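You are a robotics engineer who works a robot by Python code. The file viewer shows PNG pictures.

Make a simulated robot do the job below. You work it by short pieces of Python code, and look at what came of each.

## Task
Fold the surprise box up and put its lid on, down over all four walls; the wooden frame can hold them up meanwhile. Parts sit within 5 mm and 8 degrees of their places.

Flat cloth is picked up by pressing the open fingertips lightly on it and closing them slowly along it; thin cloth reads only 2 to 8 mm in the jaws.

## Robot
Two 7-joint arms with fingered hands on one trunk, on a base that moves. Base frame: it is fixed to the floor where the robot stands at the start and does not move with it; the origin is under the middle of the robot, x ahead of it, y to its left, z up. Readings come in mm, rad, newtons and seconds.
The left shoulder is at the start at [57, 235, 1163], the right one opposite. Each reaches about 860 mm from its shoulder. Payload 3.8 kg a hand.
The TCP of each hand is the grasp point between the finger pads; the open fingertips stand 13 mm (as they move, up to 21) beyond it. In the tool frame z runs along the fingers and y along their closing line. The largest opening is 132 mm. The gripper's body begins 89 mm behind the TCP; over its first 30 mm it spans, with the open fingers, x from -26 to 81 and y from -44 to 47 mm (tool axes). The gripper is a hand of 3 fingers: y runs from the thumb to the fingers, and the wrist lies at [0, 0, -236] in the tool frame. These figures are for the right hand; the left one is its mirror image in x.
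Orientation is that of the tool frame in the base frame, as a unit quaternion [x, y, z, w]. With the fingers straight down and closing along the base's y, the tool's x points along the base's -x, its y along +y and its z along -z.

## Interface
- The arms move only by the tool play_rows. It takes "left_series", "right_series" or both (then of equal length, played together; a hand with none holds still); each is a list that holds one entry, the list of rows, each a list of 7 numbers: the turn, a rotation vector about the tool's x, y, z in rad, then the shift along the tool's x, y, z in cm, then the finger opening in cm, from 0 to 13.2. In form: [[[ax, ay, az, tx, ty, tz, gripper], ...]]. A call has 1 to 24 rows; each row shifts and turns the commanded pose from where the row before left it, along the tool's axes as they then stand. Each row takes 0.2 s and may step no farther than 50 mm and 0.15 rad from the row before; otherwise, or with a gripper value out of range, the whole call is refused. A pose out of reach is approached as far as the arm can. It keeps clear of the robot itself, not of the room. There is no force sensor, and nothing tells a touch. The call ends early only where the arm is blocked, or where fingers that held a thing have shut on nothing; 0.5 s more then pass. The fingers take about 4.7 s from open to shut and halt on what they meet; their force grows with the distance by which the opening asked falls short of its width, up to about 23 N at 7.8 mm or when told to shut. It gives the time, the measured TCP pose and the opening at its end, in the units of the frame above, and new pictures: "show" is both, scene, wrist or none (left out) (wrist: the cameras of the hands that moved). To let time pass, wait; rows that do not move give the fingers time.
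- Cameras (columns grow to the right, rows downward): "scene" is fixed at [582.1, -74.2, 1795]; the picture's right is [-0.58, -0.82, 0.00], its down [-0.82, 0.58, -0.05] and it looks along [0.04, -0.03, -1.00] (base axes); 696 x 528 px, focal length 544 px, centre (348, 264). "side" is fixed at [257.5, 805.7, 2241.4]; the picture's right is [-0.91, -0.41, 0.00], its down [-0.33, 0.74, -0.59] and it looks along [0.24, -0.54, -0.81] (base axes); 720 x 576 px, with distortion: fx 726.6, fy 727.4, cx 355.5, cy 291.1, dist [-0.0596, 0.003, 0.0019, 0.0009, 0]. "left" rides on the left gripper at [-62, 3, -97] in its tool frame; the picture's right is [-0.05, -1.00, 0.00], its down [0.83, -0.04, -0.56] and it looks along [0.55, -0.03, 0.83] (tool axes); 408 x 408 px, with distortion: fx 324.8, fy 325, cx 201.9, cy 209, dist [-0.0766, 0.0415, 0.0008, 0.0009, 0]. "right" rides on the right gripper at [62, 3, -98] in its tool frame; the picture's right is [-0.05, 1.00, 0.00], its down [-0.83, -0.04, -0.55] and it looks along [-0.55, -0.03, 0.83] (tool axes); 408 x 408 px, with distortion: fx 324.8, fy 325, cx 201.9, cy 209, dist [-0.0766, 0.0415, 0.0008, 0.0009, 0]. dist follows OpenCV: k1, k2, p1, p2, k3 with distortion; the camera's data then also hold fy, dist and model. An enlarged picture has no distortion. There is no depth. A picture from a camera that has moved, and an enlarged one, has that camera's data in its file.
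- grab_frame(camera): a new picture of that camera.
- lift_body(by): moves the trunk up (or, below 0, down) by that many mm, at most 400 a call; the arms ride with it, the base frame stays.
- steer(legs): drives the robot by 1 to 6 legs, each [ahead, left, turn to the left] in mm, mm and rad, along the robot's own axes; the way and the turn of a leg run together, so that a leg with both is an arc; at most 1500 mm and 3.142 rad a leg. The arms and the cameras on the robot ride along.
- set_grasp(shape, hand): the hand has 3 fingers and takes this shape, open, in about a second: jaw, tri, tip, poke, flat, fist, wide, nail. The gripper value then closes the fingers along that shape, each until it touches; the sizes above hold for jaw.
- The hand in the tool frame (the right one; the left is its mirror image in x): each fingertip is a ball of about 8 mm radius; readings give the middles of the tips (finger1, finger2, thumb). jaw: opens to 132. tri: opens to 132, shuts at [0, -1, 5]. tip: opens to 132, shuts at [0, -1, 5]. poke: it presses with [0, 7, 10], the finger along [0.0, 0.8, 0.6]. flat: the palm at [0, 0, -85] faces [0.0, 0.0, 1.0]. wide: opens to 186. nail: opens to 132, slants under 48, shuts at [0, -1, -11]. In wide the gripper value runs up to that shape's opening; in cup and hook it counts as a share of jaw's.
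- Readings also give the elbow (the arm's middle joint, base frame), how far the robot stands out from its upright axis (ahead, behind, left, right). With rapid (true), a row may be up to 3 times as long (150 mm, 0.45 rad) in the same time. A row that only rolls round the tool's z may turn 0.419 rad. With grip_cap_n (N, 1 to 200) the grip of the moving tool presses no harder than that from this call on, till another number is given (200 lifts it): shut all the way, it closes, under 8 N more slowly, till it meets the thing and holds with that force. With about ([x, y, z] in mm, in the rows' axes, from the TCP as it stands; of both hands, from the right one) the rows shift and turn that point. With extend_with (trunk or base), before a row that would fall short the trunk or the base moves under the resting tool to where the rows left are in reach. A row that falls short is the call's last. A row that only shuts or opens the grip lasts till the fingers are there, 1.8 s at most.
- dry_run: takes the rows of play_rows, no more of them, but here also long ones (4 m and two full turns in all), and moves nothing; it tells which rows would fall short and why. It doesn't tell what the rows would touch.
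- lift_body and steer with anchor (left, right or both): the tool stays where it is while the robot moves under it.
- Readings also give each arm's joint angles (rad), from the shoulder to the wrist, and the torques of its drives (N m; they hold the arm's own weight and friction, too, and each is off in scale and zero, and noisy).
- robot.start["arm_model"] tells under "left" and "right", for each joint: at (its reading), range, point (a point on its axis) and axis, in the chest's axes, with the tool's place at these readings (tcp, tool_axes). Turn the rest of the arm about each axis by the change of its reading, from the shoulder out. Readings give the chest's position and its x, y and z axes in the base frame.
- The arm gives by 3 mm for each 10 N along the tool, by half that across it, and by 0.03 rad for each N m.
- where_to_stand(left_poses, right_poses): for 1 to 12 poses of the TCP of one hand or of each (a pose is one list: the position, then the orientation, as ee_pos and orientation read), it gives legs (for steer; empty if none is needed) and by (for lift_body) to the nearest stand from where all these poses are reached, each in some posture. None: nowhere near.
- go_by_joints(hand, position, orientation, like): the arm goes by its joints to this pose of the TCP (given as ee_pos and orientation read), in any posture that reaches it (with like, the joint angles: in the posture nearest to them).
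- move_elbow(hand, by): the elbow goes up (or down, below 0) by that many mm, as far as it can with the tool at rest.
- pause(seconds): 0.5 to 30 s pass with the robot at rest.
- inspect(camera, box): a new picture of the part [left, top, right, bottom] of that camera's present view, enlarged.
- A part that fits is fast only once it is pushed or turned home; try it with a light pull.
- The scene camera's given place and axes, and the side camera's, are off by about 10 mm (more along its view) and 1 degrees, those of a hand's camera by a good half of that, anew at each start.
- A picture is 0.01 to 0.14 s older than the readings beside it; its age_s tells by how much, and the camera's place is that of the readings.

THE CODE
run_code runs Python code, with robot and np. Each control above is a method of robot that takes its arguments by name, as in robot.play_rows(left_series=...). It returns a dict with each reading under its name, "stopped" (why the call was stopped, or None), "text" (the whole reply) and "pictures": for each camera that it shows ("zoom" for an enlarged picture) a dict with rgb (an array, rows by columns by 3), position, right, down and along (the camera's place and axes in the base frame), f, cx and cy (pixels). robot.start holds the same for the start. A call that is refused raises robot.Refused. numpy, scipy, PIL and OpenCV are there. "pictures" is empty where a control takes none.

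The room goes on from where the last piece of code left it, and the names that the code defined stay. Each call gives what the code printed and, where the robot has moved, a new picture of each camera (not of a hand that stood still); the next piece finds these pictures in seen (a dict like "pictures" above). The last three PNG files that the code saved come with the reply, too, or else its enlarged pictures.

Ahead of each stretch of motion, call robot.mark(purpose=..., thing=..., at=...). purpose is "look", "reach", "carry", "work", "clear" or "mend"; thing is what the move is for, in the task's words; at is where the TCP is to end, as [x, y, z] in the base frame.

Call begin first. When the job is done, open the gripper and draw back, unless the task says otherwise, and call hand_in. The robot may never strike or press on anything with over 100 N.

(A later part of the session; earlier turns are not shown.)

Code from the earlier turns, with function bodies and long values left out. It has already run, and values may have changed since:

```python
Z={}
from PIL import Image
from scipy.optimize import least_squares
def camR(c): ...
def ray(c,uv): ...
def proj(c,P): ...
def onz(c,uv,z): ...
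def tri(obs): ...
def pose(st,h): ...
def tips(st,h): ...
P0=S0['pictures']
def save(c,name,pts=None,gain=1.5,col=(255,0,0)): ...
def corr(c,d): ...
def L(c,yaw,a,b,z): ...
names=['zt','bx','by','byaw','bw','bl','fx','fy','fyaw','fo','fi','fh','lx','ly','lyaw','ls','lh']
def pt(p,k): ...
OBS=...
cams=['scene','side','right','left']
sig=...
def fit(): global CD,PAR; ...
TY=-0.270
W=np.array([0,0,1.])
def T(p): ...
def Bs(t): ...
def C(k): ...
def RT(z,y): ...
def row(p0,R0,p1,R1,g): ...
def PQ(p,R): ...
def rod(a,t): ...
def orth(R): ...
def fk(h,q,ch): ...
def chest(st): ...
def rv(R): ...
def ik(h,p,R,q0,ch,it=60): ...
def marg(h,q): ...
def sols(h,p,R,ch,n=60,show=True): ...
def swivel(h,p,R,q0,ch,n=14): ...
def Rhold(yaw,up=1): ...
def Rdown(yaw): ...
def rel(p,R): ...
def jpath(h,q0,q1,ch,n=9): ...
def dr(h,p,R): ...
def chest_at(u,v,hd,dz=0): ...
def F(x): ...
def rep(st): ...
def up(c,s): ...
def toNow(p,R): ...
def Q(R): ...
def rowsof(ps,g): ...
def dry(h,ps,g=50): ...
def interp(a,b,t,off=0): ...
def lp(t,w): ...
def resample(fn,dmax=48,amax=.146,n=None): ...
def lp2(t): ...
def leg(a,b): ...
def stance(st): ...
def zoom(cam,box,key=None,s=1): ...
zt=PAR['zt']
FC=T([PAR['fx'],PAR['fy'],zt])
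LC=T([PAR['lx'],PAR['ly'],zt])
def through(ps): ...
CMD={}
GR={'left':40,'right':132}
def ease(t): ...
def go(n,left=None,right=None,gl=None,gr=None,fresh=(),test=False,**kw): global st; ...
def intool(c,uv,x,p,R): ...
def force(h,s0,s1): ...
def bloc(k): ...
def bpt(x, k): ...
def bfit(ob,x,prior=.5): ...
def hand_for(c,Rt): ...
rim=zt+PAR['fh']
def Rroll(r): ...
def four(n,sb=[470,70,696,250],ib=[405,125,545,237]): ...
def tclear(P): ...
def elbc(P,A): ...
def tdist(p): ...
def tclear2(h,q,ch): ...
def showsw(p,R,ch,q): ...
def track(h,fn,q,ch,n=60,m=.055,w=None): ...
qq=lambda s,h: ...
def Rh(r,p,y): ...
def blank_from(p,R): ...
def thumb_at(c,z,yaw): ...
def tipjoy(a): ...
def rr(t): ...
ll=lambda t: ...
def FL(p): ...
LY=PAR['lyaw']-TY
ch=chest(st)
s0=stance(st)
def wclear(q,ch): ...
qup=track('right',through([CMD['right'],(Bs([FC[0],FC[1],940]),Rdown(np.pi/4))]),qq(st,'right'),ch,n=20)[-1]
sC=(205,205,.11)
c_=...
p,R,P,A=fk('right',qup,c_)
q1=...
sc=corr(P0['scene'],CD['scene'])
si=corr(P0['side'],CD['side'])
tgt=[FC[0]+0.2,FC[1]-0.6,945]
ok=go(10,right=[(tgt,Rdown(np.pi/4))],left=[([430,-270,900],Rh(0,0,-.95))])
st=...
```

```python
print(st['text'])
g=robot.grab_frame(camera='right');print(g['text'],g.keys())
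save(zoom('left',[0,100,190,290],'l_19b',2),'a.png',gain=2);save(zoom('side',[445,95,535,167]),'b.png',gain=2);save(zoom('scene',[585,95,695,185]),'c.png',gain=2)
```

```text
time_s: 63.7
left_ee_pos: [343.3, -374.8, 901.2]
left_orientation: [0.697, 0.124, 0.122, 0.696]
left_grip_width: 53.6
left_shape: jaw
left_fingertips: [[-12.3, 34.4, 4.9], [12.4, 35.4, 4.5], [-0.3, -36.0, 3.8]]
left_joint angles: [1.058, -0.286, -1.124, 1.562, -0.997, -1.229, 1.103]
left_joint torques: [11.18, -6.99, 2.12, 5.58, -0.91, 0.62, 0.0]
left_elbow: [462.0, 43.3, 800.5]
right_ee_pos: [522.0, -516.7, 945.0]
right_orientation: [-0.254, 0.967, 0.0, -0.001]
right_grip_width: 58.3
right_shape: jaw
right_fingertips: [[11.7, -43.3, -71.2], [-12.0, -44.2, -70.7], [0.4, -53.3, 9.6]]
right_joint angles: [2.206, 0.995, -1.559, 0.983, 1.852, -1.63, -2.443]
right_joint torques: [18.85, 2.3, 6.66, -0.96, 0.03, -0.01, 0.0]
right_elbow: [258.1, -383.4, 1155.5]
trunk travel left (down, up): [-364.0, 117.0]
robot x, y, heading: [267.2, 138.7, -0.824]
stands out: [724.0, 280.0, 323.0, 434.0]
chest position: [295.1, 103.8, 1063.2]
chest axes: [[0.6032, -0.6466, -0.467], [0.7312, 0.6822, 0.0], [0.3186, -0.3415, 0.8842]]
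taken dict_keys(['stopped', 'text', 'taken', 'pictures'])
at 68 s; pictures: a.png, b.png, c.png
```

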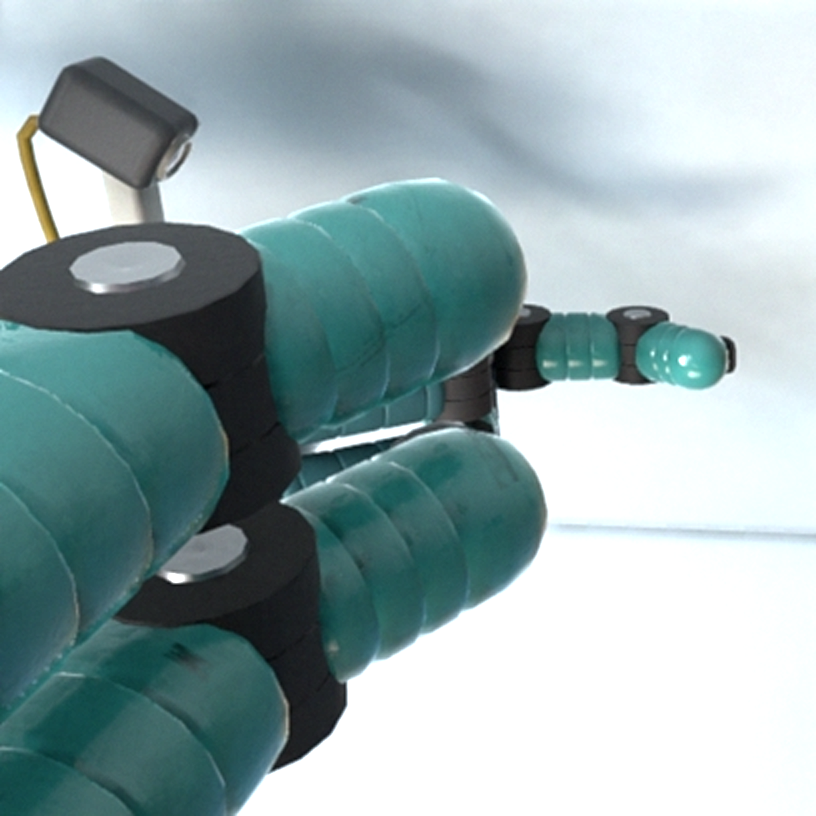

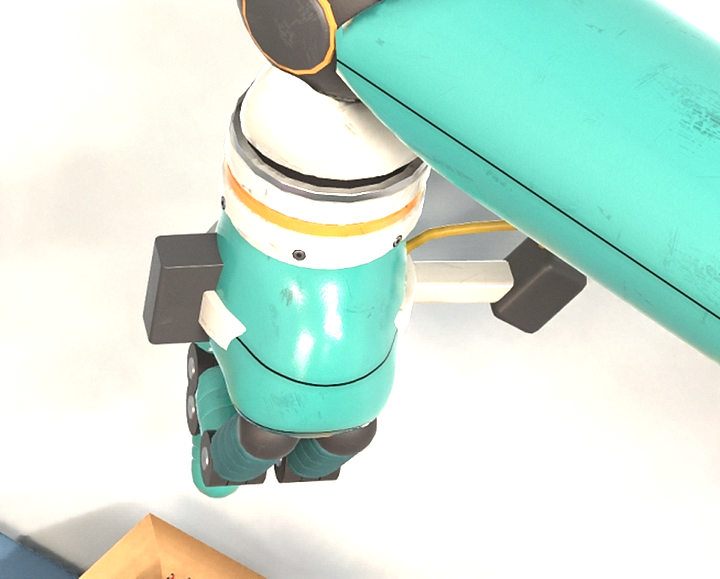

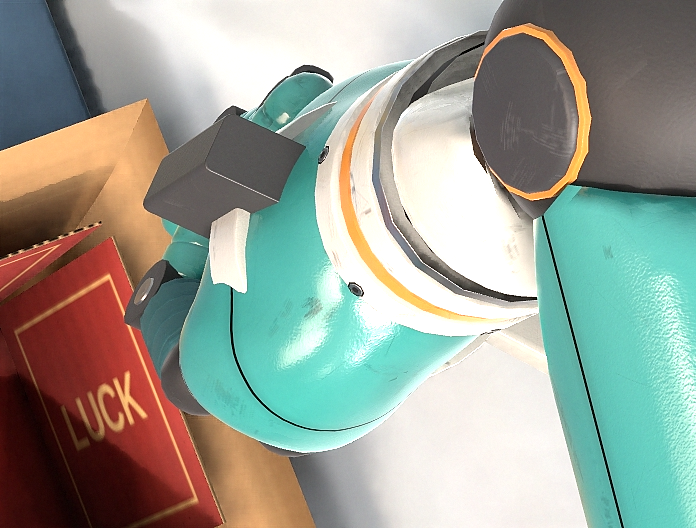

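```python
a=zoom('right',[40,80,180,220],'r_19a',2);b=zoom('right',[215,70,365,220],'r_19b',2);c=zoom('right',[130,0,250,120],'r_19c',2)
save(a,'a.png',gain=2);save(b,'b.png',gain=2);save(c,'c.png',gain=2)
```

```text
at 70 s; pictures: a.png, b.png, c.png
```

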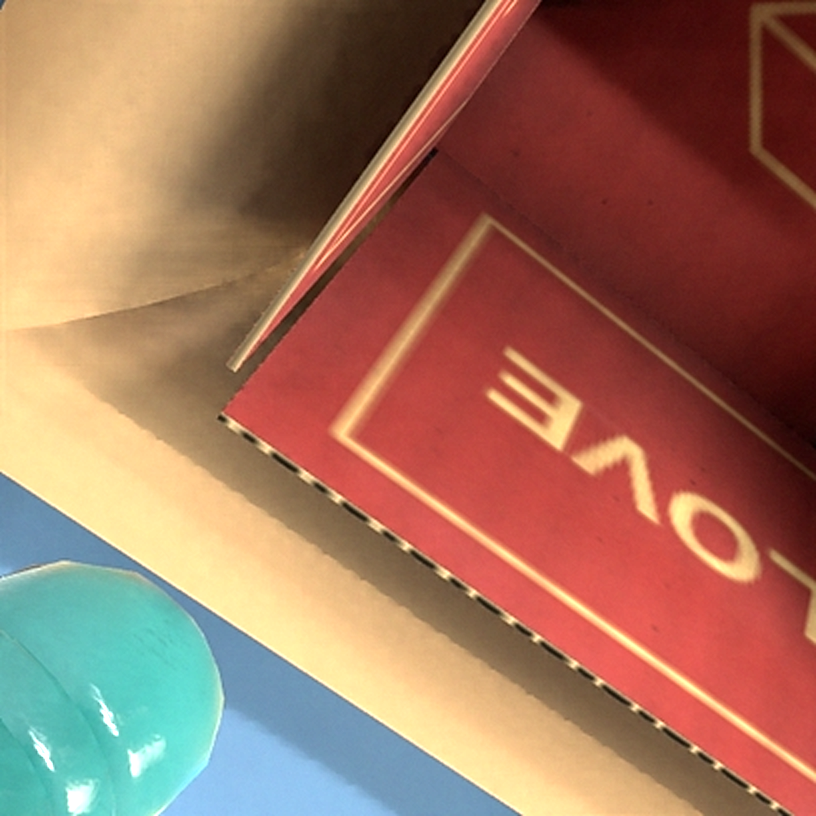

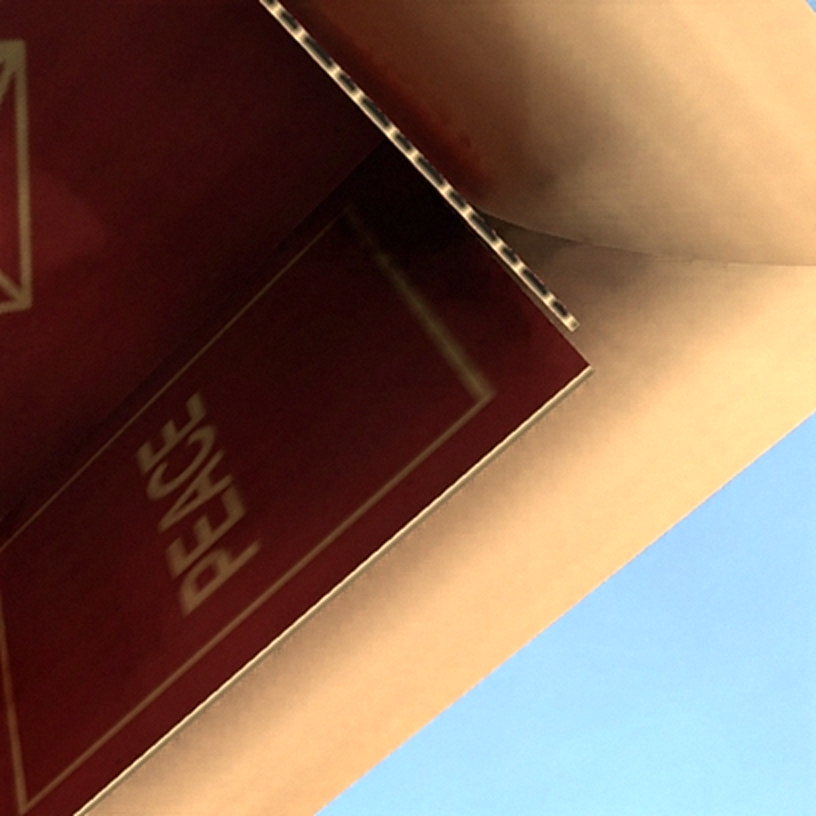

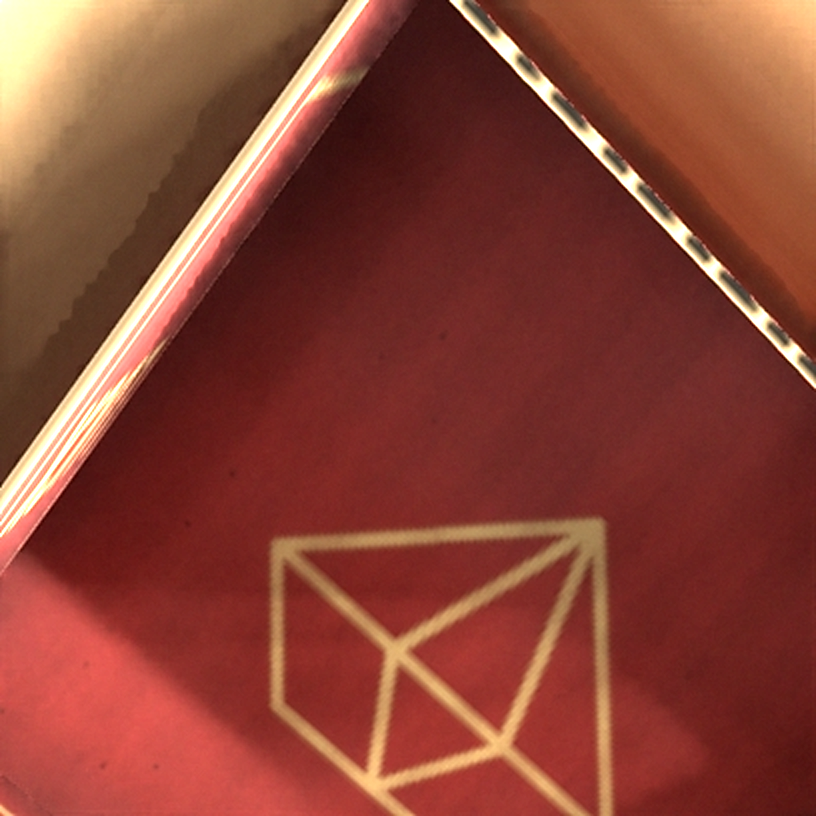

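```python
zw=zt+80.3
for nm,k,uvs in [('LUCK outer','r_19a',[(226,367),(486,0)]),('LUCK outer','r_19c',[(348,0),(0,488)]),('LOVE outer','r_19a',[(218,419),(777,814)]),('JOY outer','r_19b',[(580,324),(277,0)]),('JOY inner','r_19b',[(573,331),(261,0)]),('JOY outer','r_19c',[(474,0),(815,360)]),('PEACE outer','r_19b',[(594,372),(84,815)])]:
    print(nm,[FL(onz(C(k),uv,zw))[:2] for uv in uvs])
print('frame',[FL(onz(C('r_19'),uv,rim))[:2] for uv in [(19,278),(796,237)]])
robot.mark(purpose='reach',thing='lid',at=F(Bs([LC[0],LC[1],822])))
st=robot.steer(legs=[leg(stance(st),(208,208,.10))]);rep(st);print(st['right_fingertips']);S20=st;CMD.clear()
```

```text
LUCK outer [array([ 43.67, -44.29]), array([  1.68, -44.53])]
LUCK outer [array([-40.57, -44.64]), array([ -2.41, -44.53])]
LOVE outer [array([ 48.63, -42.27]), array([48.8, 24.3])]
JOY outer [array([-46.02,  44.8 ]), array([-45.95,   2.16])]
JOY inner [array([-45.17,  44.86]), array([-45.03,   1.14])]
JOY outer [array([-45.84, -38.77]), array([-46.08,  -7.99])]
PEACE outer [array([-44.05,  49.69]), array([25.67, 49.85])]
frame [array([ 79.56, -77.71]), array([-79.53,  81.42])]
t 72.3 stopped None base [208.48 204.21] 0.105 chest z 1063.0
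  left [661.68 -40.16 900.7 ] z [0.956, -0.293, -0.002] y [0.002, -0.002, 1.0] g 53.6 elb [400. 308. 800.]
    q [1.058, -0.284, -1.124, 1.562, -0.997, -1.229, 1.103] tq [11.09, -7.39, 2.23, 5.31, -0.91, 0.57, 0.0]
  right [883.93  18.34 945.8 ] z [0.0, -0.003, -1.0] y [-0.991, 0.135, -0.001] g 54.1 elb [ 617. -116. 1158.]
    q [2.206, 0.995, -1.557, 0.983, 1.852, -1.63, -2.443] tq [18.96, 2.54, 7.2, -0.82, 0.08, -0.05, 0.03]
[[11.7, -47.3, -72.6], [-11.6, -47.6, -72.8], [0.4, -52.0, 4.9]]
at 72 s; pictures: scene, right, left, side
```

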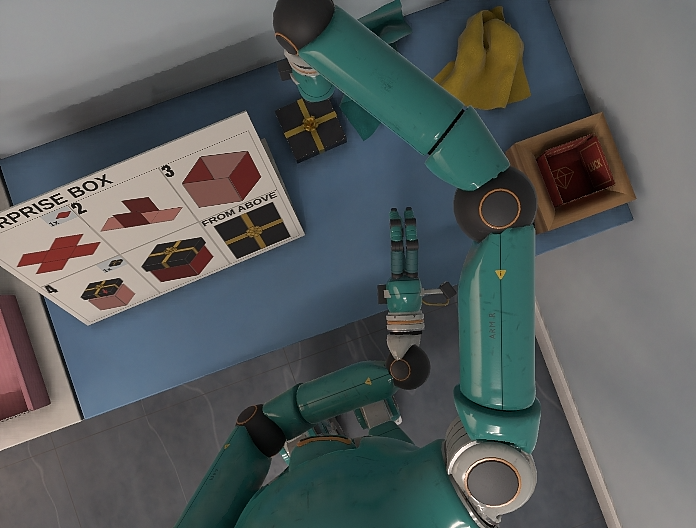

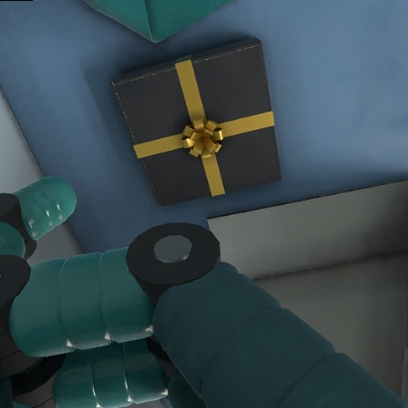

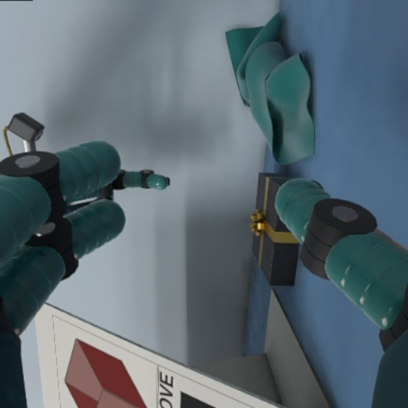

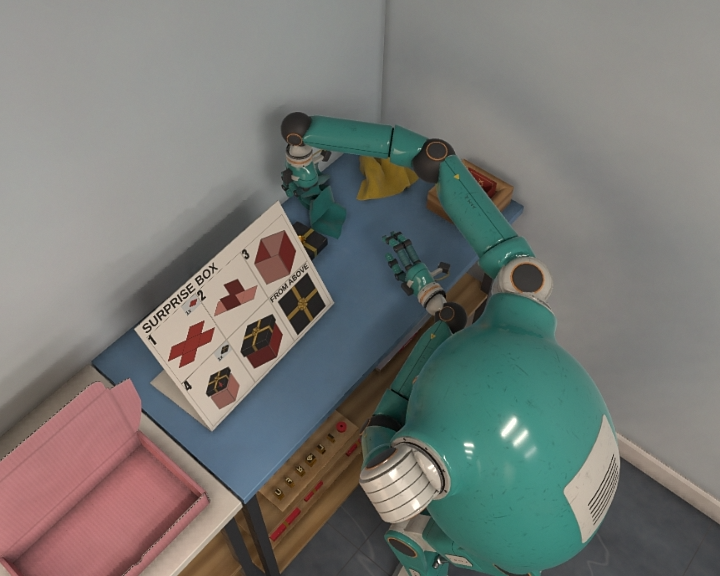

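```python
zoom('right',[90,10,310,230],'r_20',2)
robot.mark(purpose='mend',thing='lid',at=F(pose(st,'right')[0]))
st=robot.set_grasp(shape='wide',hand='right');print(st['time_s'],st['right_grip_width'],st['right_fingertips'],st['stopped'])
```

```text
75.5 82.2 [[11.7, -50.2, -75.3], [-11.6, -51.4, -76.0], [-0.2, -75.0, -4.2]] None
at 76 s; pictures: scene, right, side, 200_zoom.png
```

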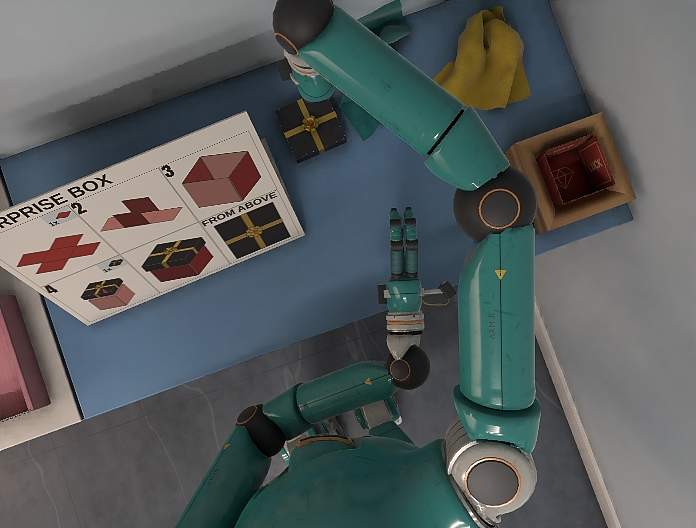

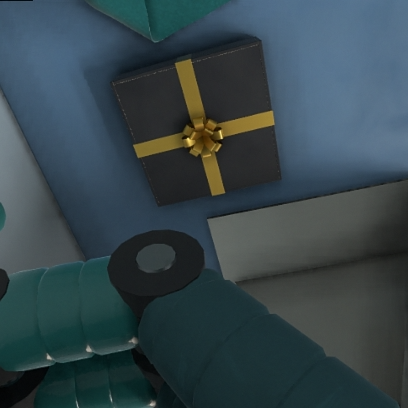

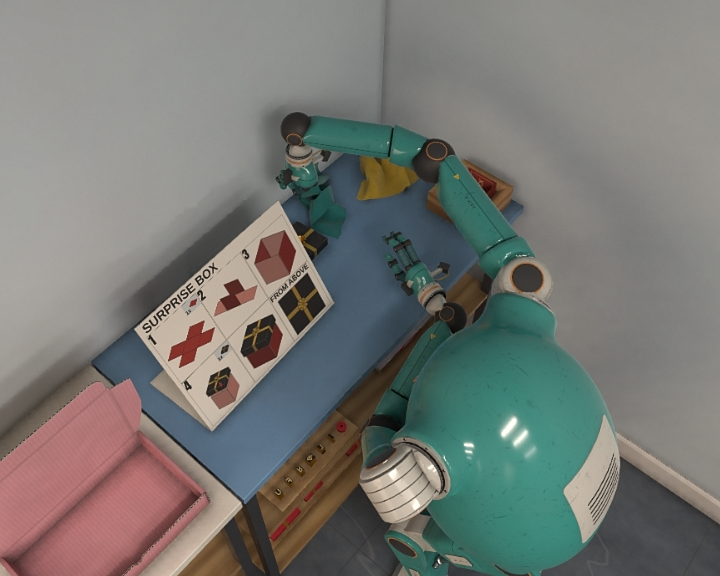

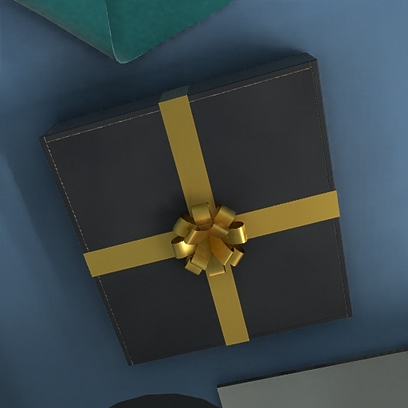

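```python
robot.mark(purpose='mend',thing='lid',at=F(pose(st,'right')[0]))
st=robot.set_grasp(shape='poke',hand='right');print(st['time_s'],st['right_grip_width'],st['right_fingertips'],st['stopped'])
```

```text
77.4 0.3 [[12.1, -11.5, -37.4], [-11.9, -14.6, -35.5], [0.3, 34.8, -23.8]] None
at 77 s; pictures: scene, right, side
```

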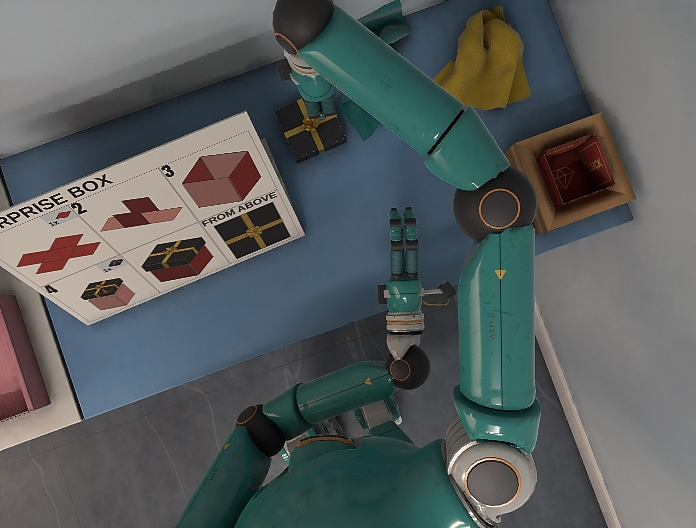

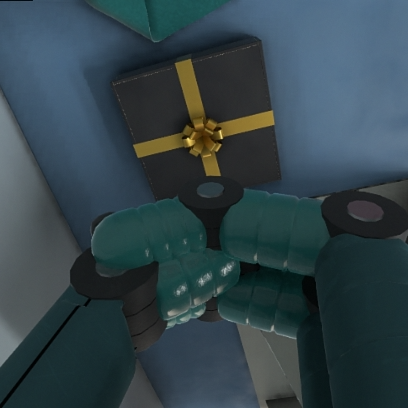

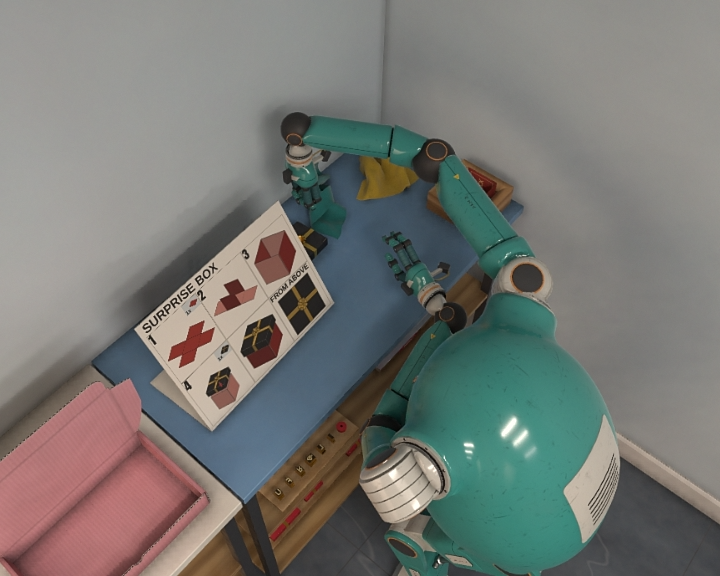

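```python
st=robot.set_grasp(shape='jaw',hand='right');print(st['time_s'],st['right_grip_width'],st['right_fingertips'],st['stopped'])
```

```text
78.3 124.8 [[12.9, 70.1, 8.4], [-11.9, 68.5, 8.6], [-0.3, -71.3, 4.1]] None
at 78 s; pictures: scene, right, side
```

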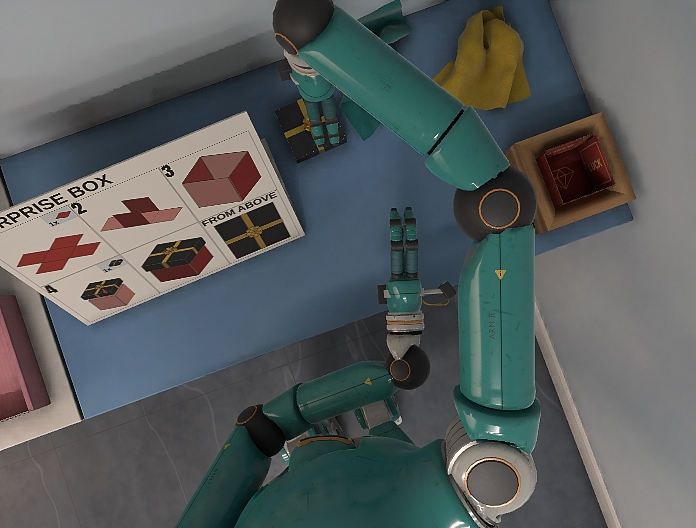

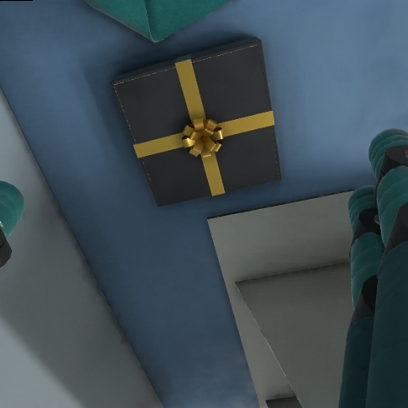

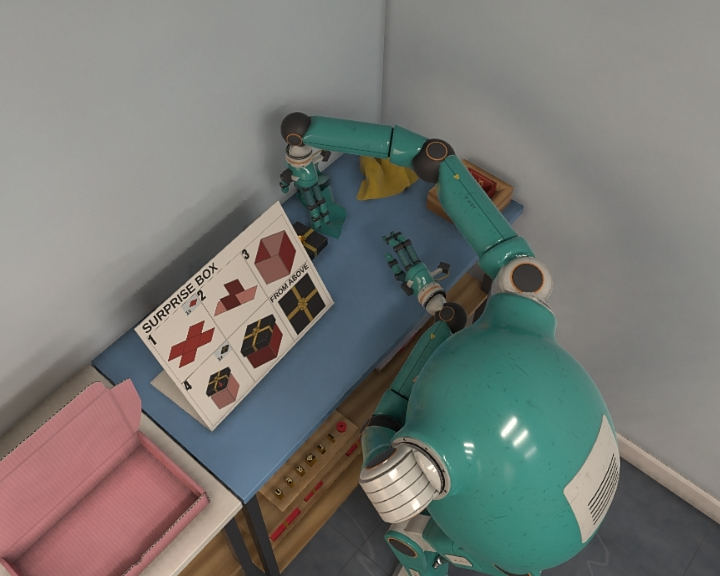

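```python
S21=st;GR['right']=132
c=zoom('right',[90,15,310,235],'r_21',2)
lk=[(o,a,b) for o in ['Lt','Lb'] for a in (1,-1) for b in (1,-1)]
im=(255*(c['rgb']/255.)**.55).astype(np.uint8);Image.fromarray(im).save('a.png')
for k in lk: print(k,proj(c,pt(PAR,k))[0])
c0=corr(seen['right'],CD['right'])
print('sign rear foot',T(onz(c0,(207,218),zt)),'back wall',T(onz(c0,(80,250),zt)))
```

```text
('Lt', 1, 1) [259.02 712.07]
('Lt', 1, -1) [ 76.06 254.3 ]
('Lt', -1, 1) [708.46 611.09]
('Lt', -1, -1) [635.19  92.78]
('Lb', 1, 1) [270.51 656.96]
('Lb', 1, -1) [106.63 227.43]
('Lb', -1, 1) [686.15 560.84]
('Lb', -1, -1) [614.36  79.59]
sign rear foot [897.3  124.99 801.11] back wall [1025.31  139.02  801.11]
at 79 s; pictures: a.png
```

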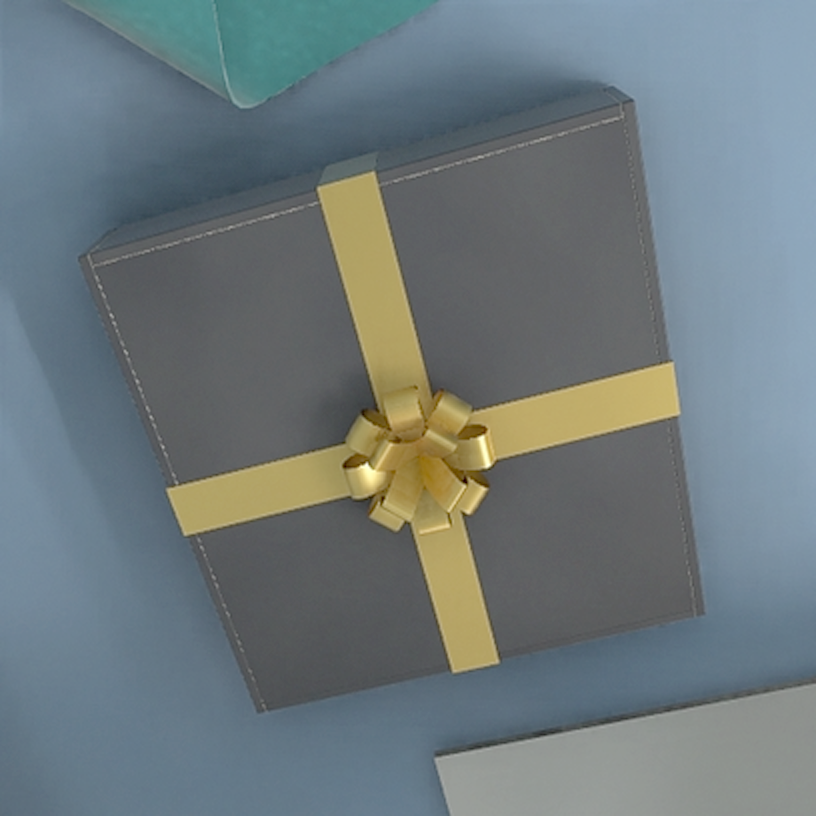

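```python
for k,uv in {('Lt',1,1):(257.5,713),('Lt',1,-1):(79,258),('Lt',-1,1):(705,614),('Lt',-1,-1):(634.5,99),('Lb',-1,-1):(614,86),('Lb',1,-1):(108,231)}.items(): OBS.append(('right','r_21',k,uv,1.2 if k[0]=='Lt' else 2.5))
for k,uv in {('Ft',1,-1):(19,278),('Ft',-1,1):(796,237)}.items(): OBS.append(('right','r_19',k,uv,1.5))
for k,uv in {('Fb',-1,1):(206,35),('Ft',-1,1):(159,42),('Fi',1,-1):(23,326)}.items(): OBS.append(('right','r_11',k,uv,1.5))
OBS.append(('right','r_14',('Ft',1,1),(670,568),1.5))
for k,uv in {('B',2,-1):(274,690),('B',2,1):(545,686)}.items(): OBS.append(('right','r_6z',k,uv,1.5))
for k,uv in {('Ft',-1,-1):(1296-816,191),('Fb',-1,-1):(1427-816,197),('Ft',-1,1):(1303-816,529),('Ft',1,1):(1259-816,579),('Fb',1,1):(1354-816,582)}.items(): OBS.append(('left','l_19',k,uv,1.5))
for k,uv in {('Ft',-1,-1):(1242-816,234),('Fb',-1,-1):(1383-816,245),('Ft',-1,1):(1241-816,620),('Fb',-1,1):(1427-816,627),('Ft',1,1):(1202-816,662)}.items(): OBS.append(('left','l_18',k,uv,1.5))
def fit2():
    global PAR,CD,PN
    hz=sorted({tuple(np.round(Z[o[1]]['position'],1)) for o in OBS if o[0] in('left','right')})
    idx={o[1]:hz.index(tuple(np.round(Z[o[1]]['position'],1))) for o in OBS if o[0] in('left','right')};n=len(names)
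    def res(x):
        p=dict(zip(names,x));d={c:x[n+6*i:n+6*i+6] for i,c in enumerate(cams)};e=x[n+24:].reshape(-1,6);cc={};r=[]
        for c,z,k,uv,s in OBS:
            if z not in cc: cc[z]=corr(Z[z],d[c]+(e[idx[z]] if z in idx else 0))
            r+=list((proj(cc[z],pt(p,k))[0]-uv)/s)
        for c in cams: r+=list(d[c]/sig[c])
        return np.r_[r,(e/[.5,.5,.5,.002,.002,.002]).ravel()]
    s=least_squares(res,np.r_[[PAR[k] for k in names],np.concatenate([CD[c] for c in cams]),np.zeros(6*len(hz))],x_scale='jac')
    sd=np.sqrt(np.diag(np.linalg.inv(s.jac.T@s.jac)))
    PAR=dict(zip(names,s.x));CD={c:s.x[n+6*i:n+6*i+6] for i,c in enumerate(cams)};PN={z:s.x[n+24:].reshape(-1,6)[i] for z,i in idx.items()}
    print('; '.join(f'{k} {PAR[k]:.3f}±{sd[i]:.3f}' for i,k in enumerate(names)))
    for c in cams: print(c,CD[c][:3],np.degrees(CD[c][3:]))
    print('rms',np.sqrt(np.mean(s.fun**2)))
fit2();zt=PAR['zt'];rim=zt+PAR['fh'];FC=T([PAR['fx'],PAR['fy'],zt]);LC=T([PAR['lx'],PAR['ly'],zt]);FY=PAR['fyaw']-TY;LY=PAR['lyaw']-TY;print(FC,FY,LC,LY)
def LL(p): return rod(W,-LY)@(T(p)-LC)
c=corr(Z['r_21'],CD['right']+PN['r_21'])
print([LL(onz(c,uv,zt+PAR['lh'])) for uv in [(79,258),(92,265),(634.5,99),(624,117),(265,710),(697,612)]])
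zw=zt+80.3
for nm,k,uvs in [('LUCK outer','r_19a',[(226,367),(486,0)]),('LUCK outer','r_19c',[(348,0),(0,488)]),('LOVE outer','r_19a',[(218,419),(777,814)]),('JOY outer','r_19b',[(580,324),(277,0)]),('JOY outer','r_19c',[(474,0),(815,360)]),('PEACE outer','r_19b',[(594,372),(84,815)])]:
    print(nm,[FL(onz(corr(Z[k],CD['right']+PN['r_19']),uv,zw))[:2] for uv in uvs])
print('base corner',FL(onz(corr(Z['r_19a'],CD['right']+PN['r_19']),(436,150),zt+1)))
```

```text
zt 800.455±0.759; bx 635.605±0.513; by -218.651±0.485; byaw -0.297±0.001; bw 43.888±0.108; bl 125.042±0.182; fx 523.091±0.681; fy -514.815±0.648; fyaw -0.274±0.002; fo 80.042±0.140; fi 46.368±0.359; fh 61.649±0.251; lx 862.572±0.693; ly -197.860±0.622; lyaw -0.204±0.002; ls 49.017±0.103; lh 23.954±0.269
scene [ 9.7   0.79 13.66] [ 0.14 -0.27  0.22]
side [1.4  2.57 3.23] [-0.49  0.01 -0.49]
right [3.8  2.19 2.23] [ 0.42 -0.04  0.08]
left [0.02 0.21 3.58] [ 0.31  0.31 -0.07]
rms 0.584800231878147
[ 641.46 -356.64  800.46] -0.004068835866757603 [884.1   39.38 800.46] 0.06566216222977703
[array([ 48.89, -48.93,  23.95]), array([ 47.15, -47.28,  23.95]), array([-49.09, -49.09,  23.95]), array([-47.02, -46.91,  23.95]), array([47.34, 48.61, 23.95]), array([-47.33,  48.11,  23.95])]
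LUCK outer [array([ 43.78, -46.07]), array([  1.61, -46.32])]
LUCK outer [array([-40.85, -46.44]), array([ -2.49, -46.31])]
LOVE outer [array([ 48.76, -44.04]), array([48.8 , 22.77])]
JOY outer [array([-46.35,  43.36]), array([-46.27,   0.59])]
JOY outer [array([-46.15, -40.54]), array([-46.41,  -9.6 ])]
PEACE outer [array([-44.38,  48.26]), array([25.56, 48.38])]
base corner [ 44.6  -44.57   1.  ]
at 79 s; pictures: none, as the robot has not moved
```

```python
RLid=Rdown(np.pi/2+LY);tgt=[LC[0]-.4,LC[1],820]
robot.mark(purpose='reach',thing='lid',at=F(Bs(tgt)))
fr=through([pose(st,'right'),(Bs([tgt[0],tgt[1],865]),RLid),(Bs(tgt),RLid)])
ok=go(10,right=lambda t:fr(ease(t)),gr=[128,124,120,116,114,114,114,114,114,114],fresh=('right',),show='wrist');rep(st);print(st['right_fingertips']);S22=st
if ok and np.linalg.norm(T(pose(st,'right')[0])-tgt)<2.5:
    go(2,gr=0,grip_cap_n=8);rep(st);print(st['right_fingertips']);S23=st
```

```text
t 80.9 stopped None base [208.48 204.21] 0.107 chest z 1064.4
  left [661.8  -39.82 900.6 ] z [0.956, -0.293, -0.002] y [0.002, -0.002, 1.0] g 53.6 elb [400. 308. 800.]
    q [1.058, -0.284, -1.124, 1.56, -0.997, -1.229, 1.105] tq [11.34, -6.96, 2.36, 5.71, -0.9, 0.65, 0.03]
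  right [883.85  36.99 819.1 ] z [-0.006, -0.001, -1.0] y [-0.998, -0.06, 0.006] g 112.7 elb [ 627. -114. 1096.]
    q [2.004, 0.935, -1.562, 1.045, 1.784, -1.415, -2.569] tq [19.93, 3.47, 7.4, -0.63, 0.04, 0.01, 0.03]
  ! right joints allow a turn about the tool's z of: [5.76, -0.349]
[[12.0, 64.9, 4.8], [-11.8, 65.4, 5.2], [-0.6, -66.4, 4.6]]
at 81 s; pictures: scene, right, side
```

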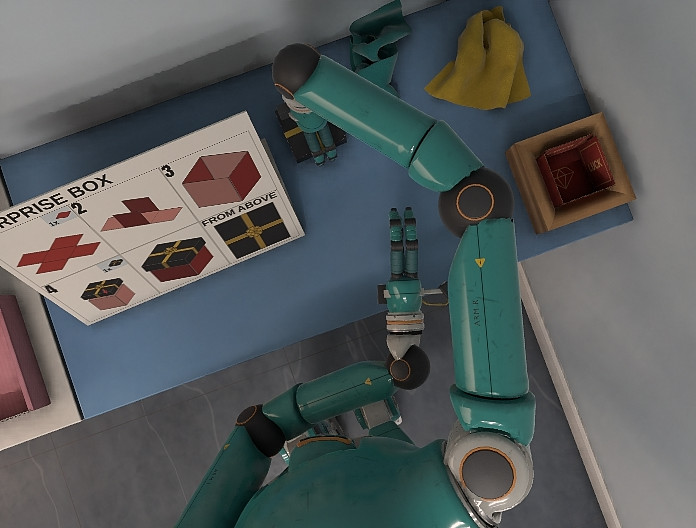

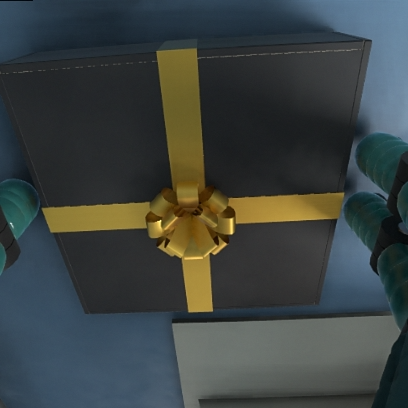

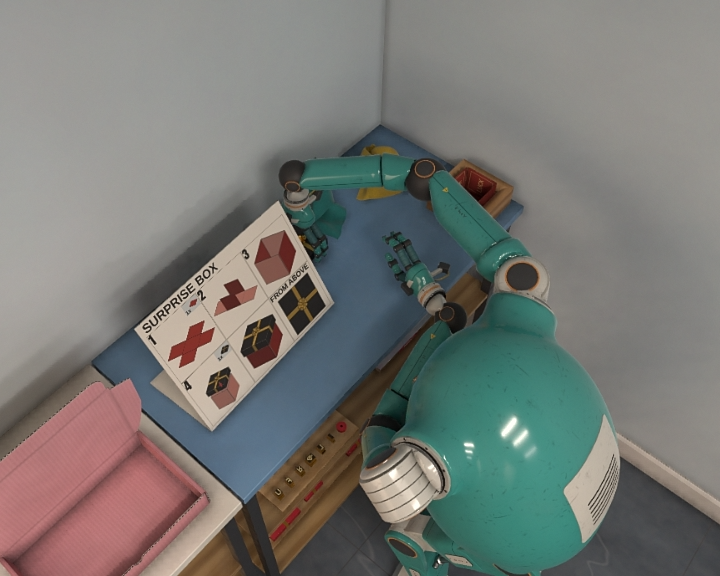

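```python
Z['r_22']=seen['right']
go(2,gr=0,grip_cap_n=8);rep(st);print(st['right_fingertips']);S23=st
def gam(c,name,g=.55): Image.fromarray((255*(c['rgb']/255.)**g).astype(np.uint8)).save(name)
gam(zoom('right',[0,0,408,408],'r_23',2),'a.png')
```

```text
t 82.6 stopped None base [208.48 204.21] 0.107 chest z 1064.4
  left [661.7  -39.85 900.8 ] z [0.957, -0.291, -0.004] y [0.004, -0.002, 1.0] g 53.6 elb [400. 308. 800.]
    q [1.058, -0.284, -1.124, 1.56, -0.997, -1.229, 1.105] tq [11.19, -6.98, 2.23, 5.4, -0.91, 0.62, 0.01]
  right [883.76  36.97 819.6 ] z [-0.006, -0.001, -1.0] y [-0.998, -0.06, 0.006] g 91.1 elb [ 627. -114. 1096.]
    q [2.005, 0.935, -1.562, 1.045, 1.784, -1.415, -2.569] tq [19.14, 3.31, 7.05, -0.43, 0.03, 0.07, 0.05]
  ! right joints allow a turn about the tool's z of: [5.76, -0.349]
[[11.7, 52.5, 5.1], [-12.0, 51.7, 4.9], [-0.5, -59.4, 4.2]]
at 83 s; pictures: scene, right, side, a.png
```

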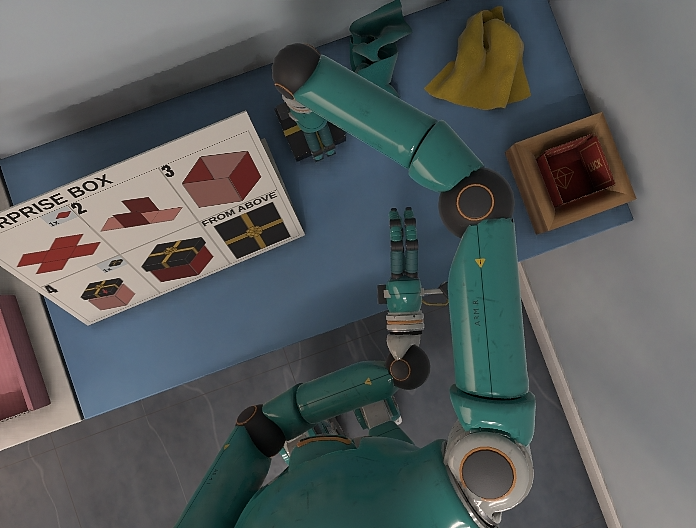

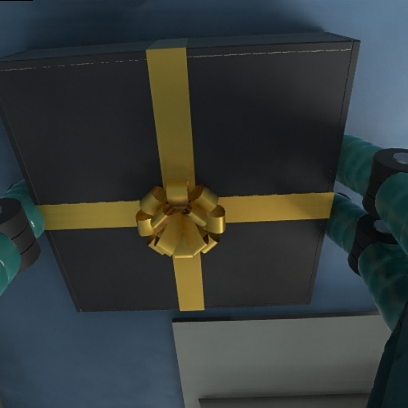

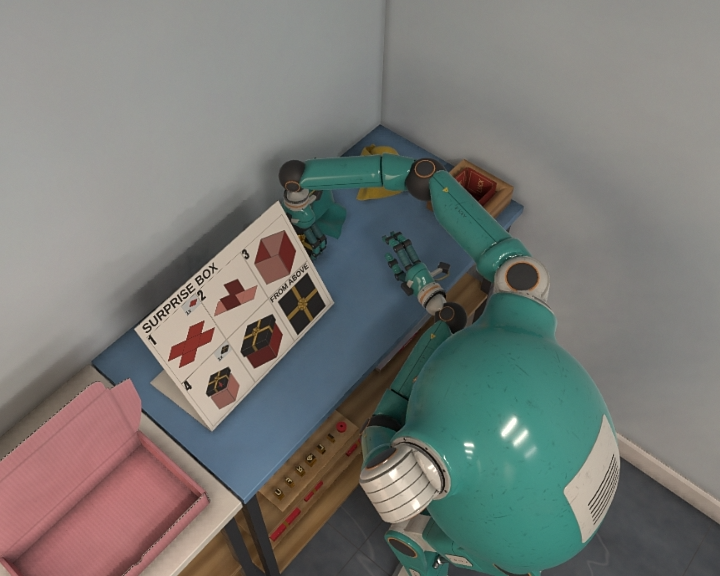

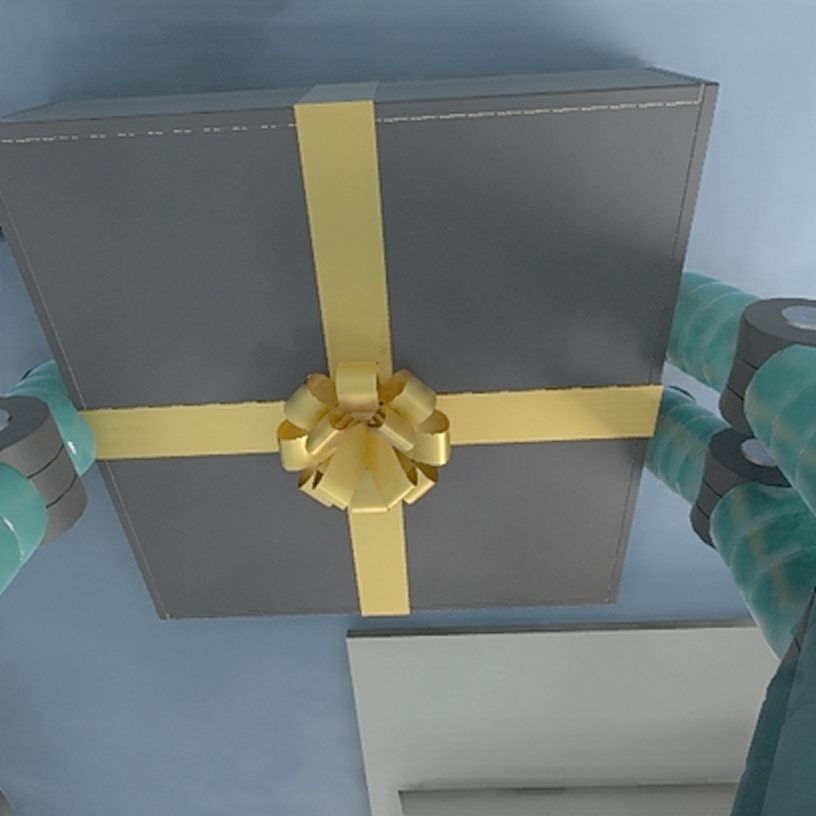

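```python
sB=(218,207,-.545);c0_=chest_at(*stance(st));c1_=chest_at(*sB)
pl_=c0_[0]+c0_[1]@c1_[1].T@(Bs([FC[0]+2,FC[1]+12,945])-c1_[0]);print(T(pl_))
robot.mark(purpose='carry',thing='lid',at=F(Bs([FC[0],FC[1],878])))
ok=go(9,right=[([883.7,39,850],RLid),(T(pl_),Rdown(np.pi/2-.15))]);rep(st);print(st['right_fingertips'])
if ok and st['right_grip_width']>85:
    st=robot.steer(legs=[leg(stance(st),sB)]);CMD.clear();rep(st);print(st['right_fingertips']);S24=st
    gam(zoom('right',[0,0,408,408],'r_24',2),'a.png')
    gam(zoom('left',[100,80,330,310],'l_24',2),'b.png')
    gam(zoom('side',[410,105,560,225],'si_24'),'c.png')
```

```text
[881.39  23.88 945.  ]
t 84.9 stopped None base [208.48 204.21] 0.107 chest z 1064.4
  left [661.77 -39.72 900.7 ] z [0.957, -0.291, -0.004] y [0.004, -0.002, 1.0] g 53.6 elb [400. 308. 800.]
    q [1.058, -0.284, -1.124, 1.56, -0.998, -1.229, 1.105] tq [11.11, -7.17, 2.35, 5.56, -0.86, 0.62, 0.0]
  right [880.54  23.83 942.8 ] z [0.001, -0.001, -1.0] y [-0.988, 0.152, -0.002] g 90.6 elb [ 618. -118. 1154.]
    q [2.189, 0.997, -1.518, 1.009, 1.827, -1.637, -2.398] tq [18.72, 2.48, 7.44, -0.79, 0.11, 0.03, 0.02]
  ! right joints allow a turn about the tool's z of: [5.585, -0.524]
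[[11.7, 52.5, 5.1], [-12.0, 51.7, 4.9], [-0.5, -59.4, 4.2]]
t 87.3 stopped None base [216.26 207.6 ] -0.539 chest z 1063.7
  left [ 429.73 -264.15  901.2 ] z [0.585, -0.811, -0.003] y [0.001, -0.003, 1.0] g 53.6 elb [432. 171. 798.]
    q [1.058, -0.284, -1.124, 1.56, -0.997, -1.229, 1.105] tq [11.31, -6.78, 2.32, 5.62, -0.88, 0.69, 0.0]
  right [ 643.42 -345.7   943.5 ] z [-0.001, -0.003, -1.0] y [-0.696, 0.718, -0.001] g 90.4 elb [ 350. -297. 1151.]
    q [2.187, 0.997, -1.518, 1.009, 1.827, -1.637, -2.398] tq [19.5, 1.89, 6.98, -1.15, 0.04, -0.12, -0.02]
[[11.7, 52.5, 5.1], [-12.0, 51.7, 4.9], [-0.5, -59.4, 4.2]]
at 87 s; pictures: scene, right, left, side, a.png, b.png, c.png
```

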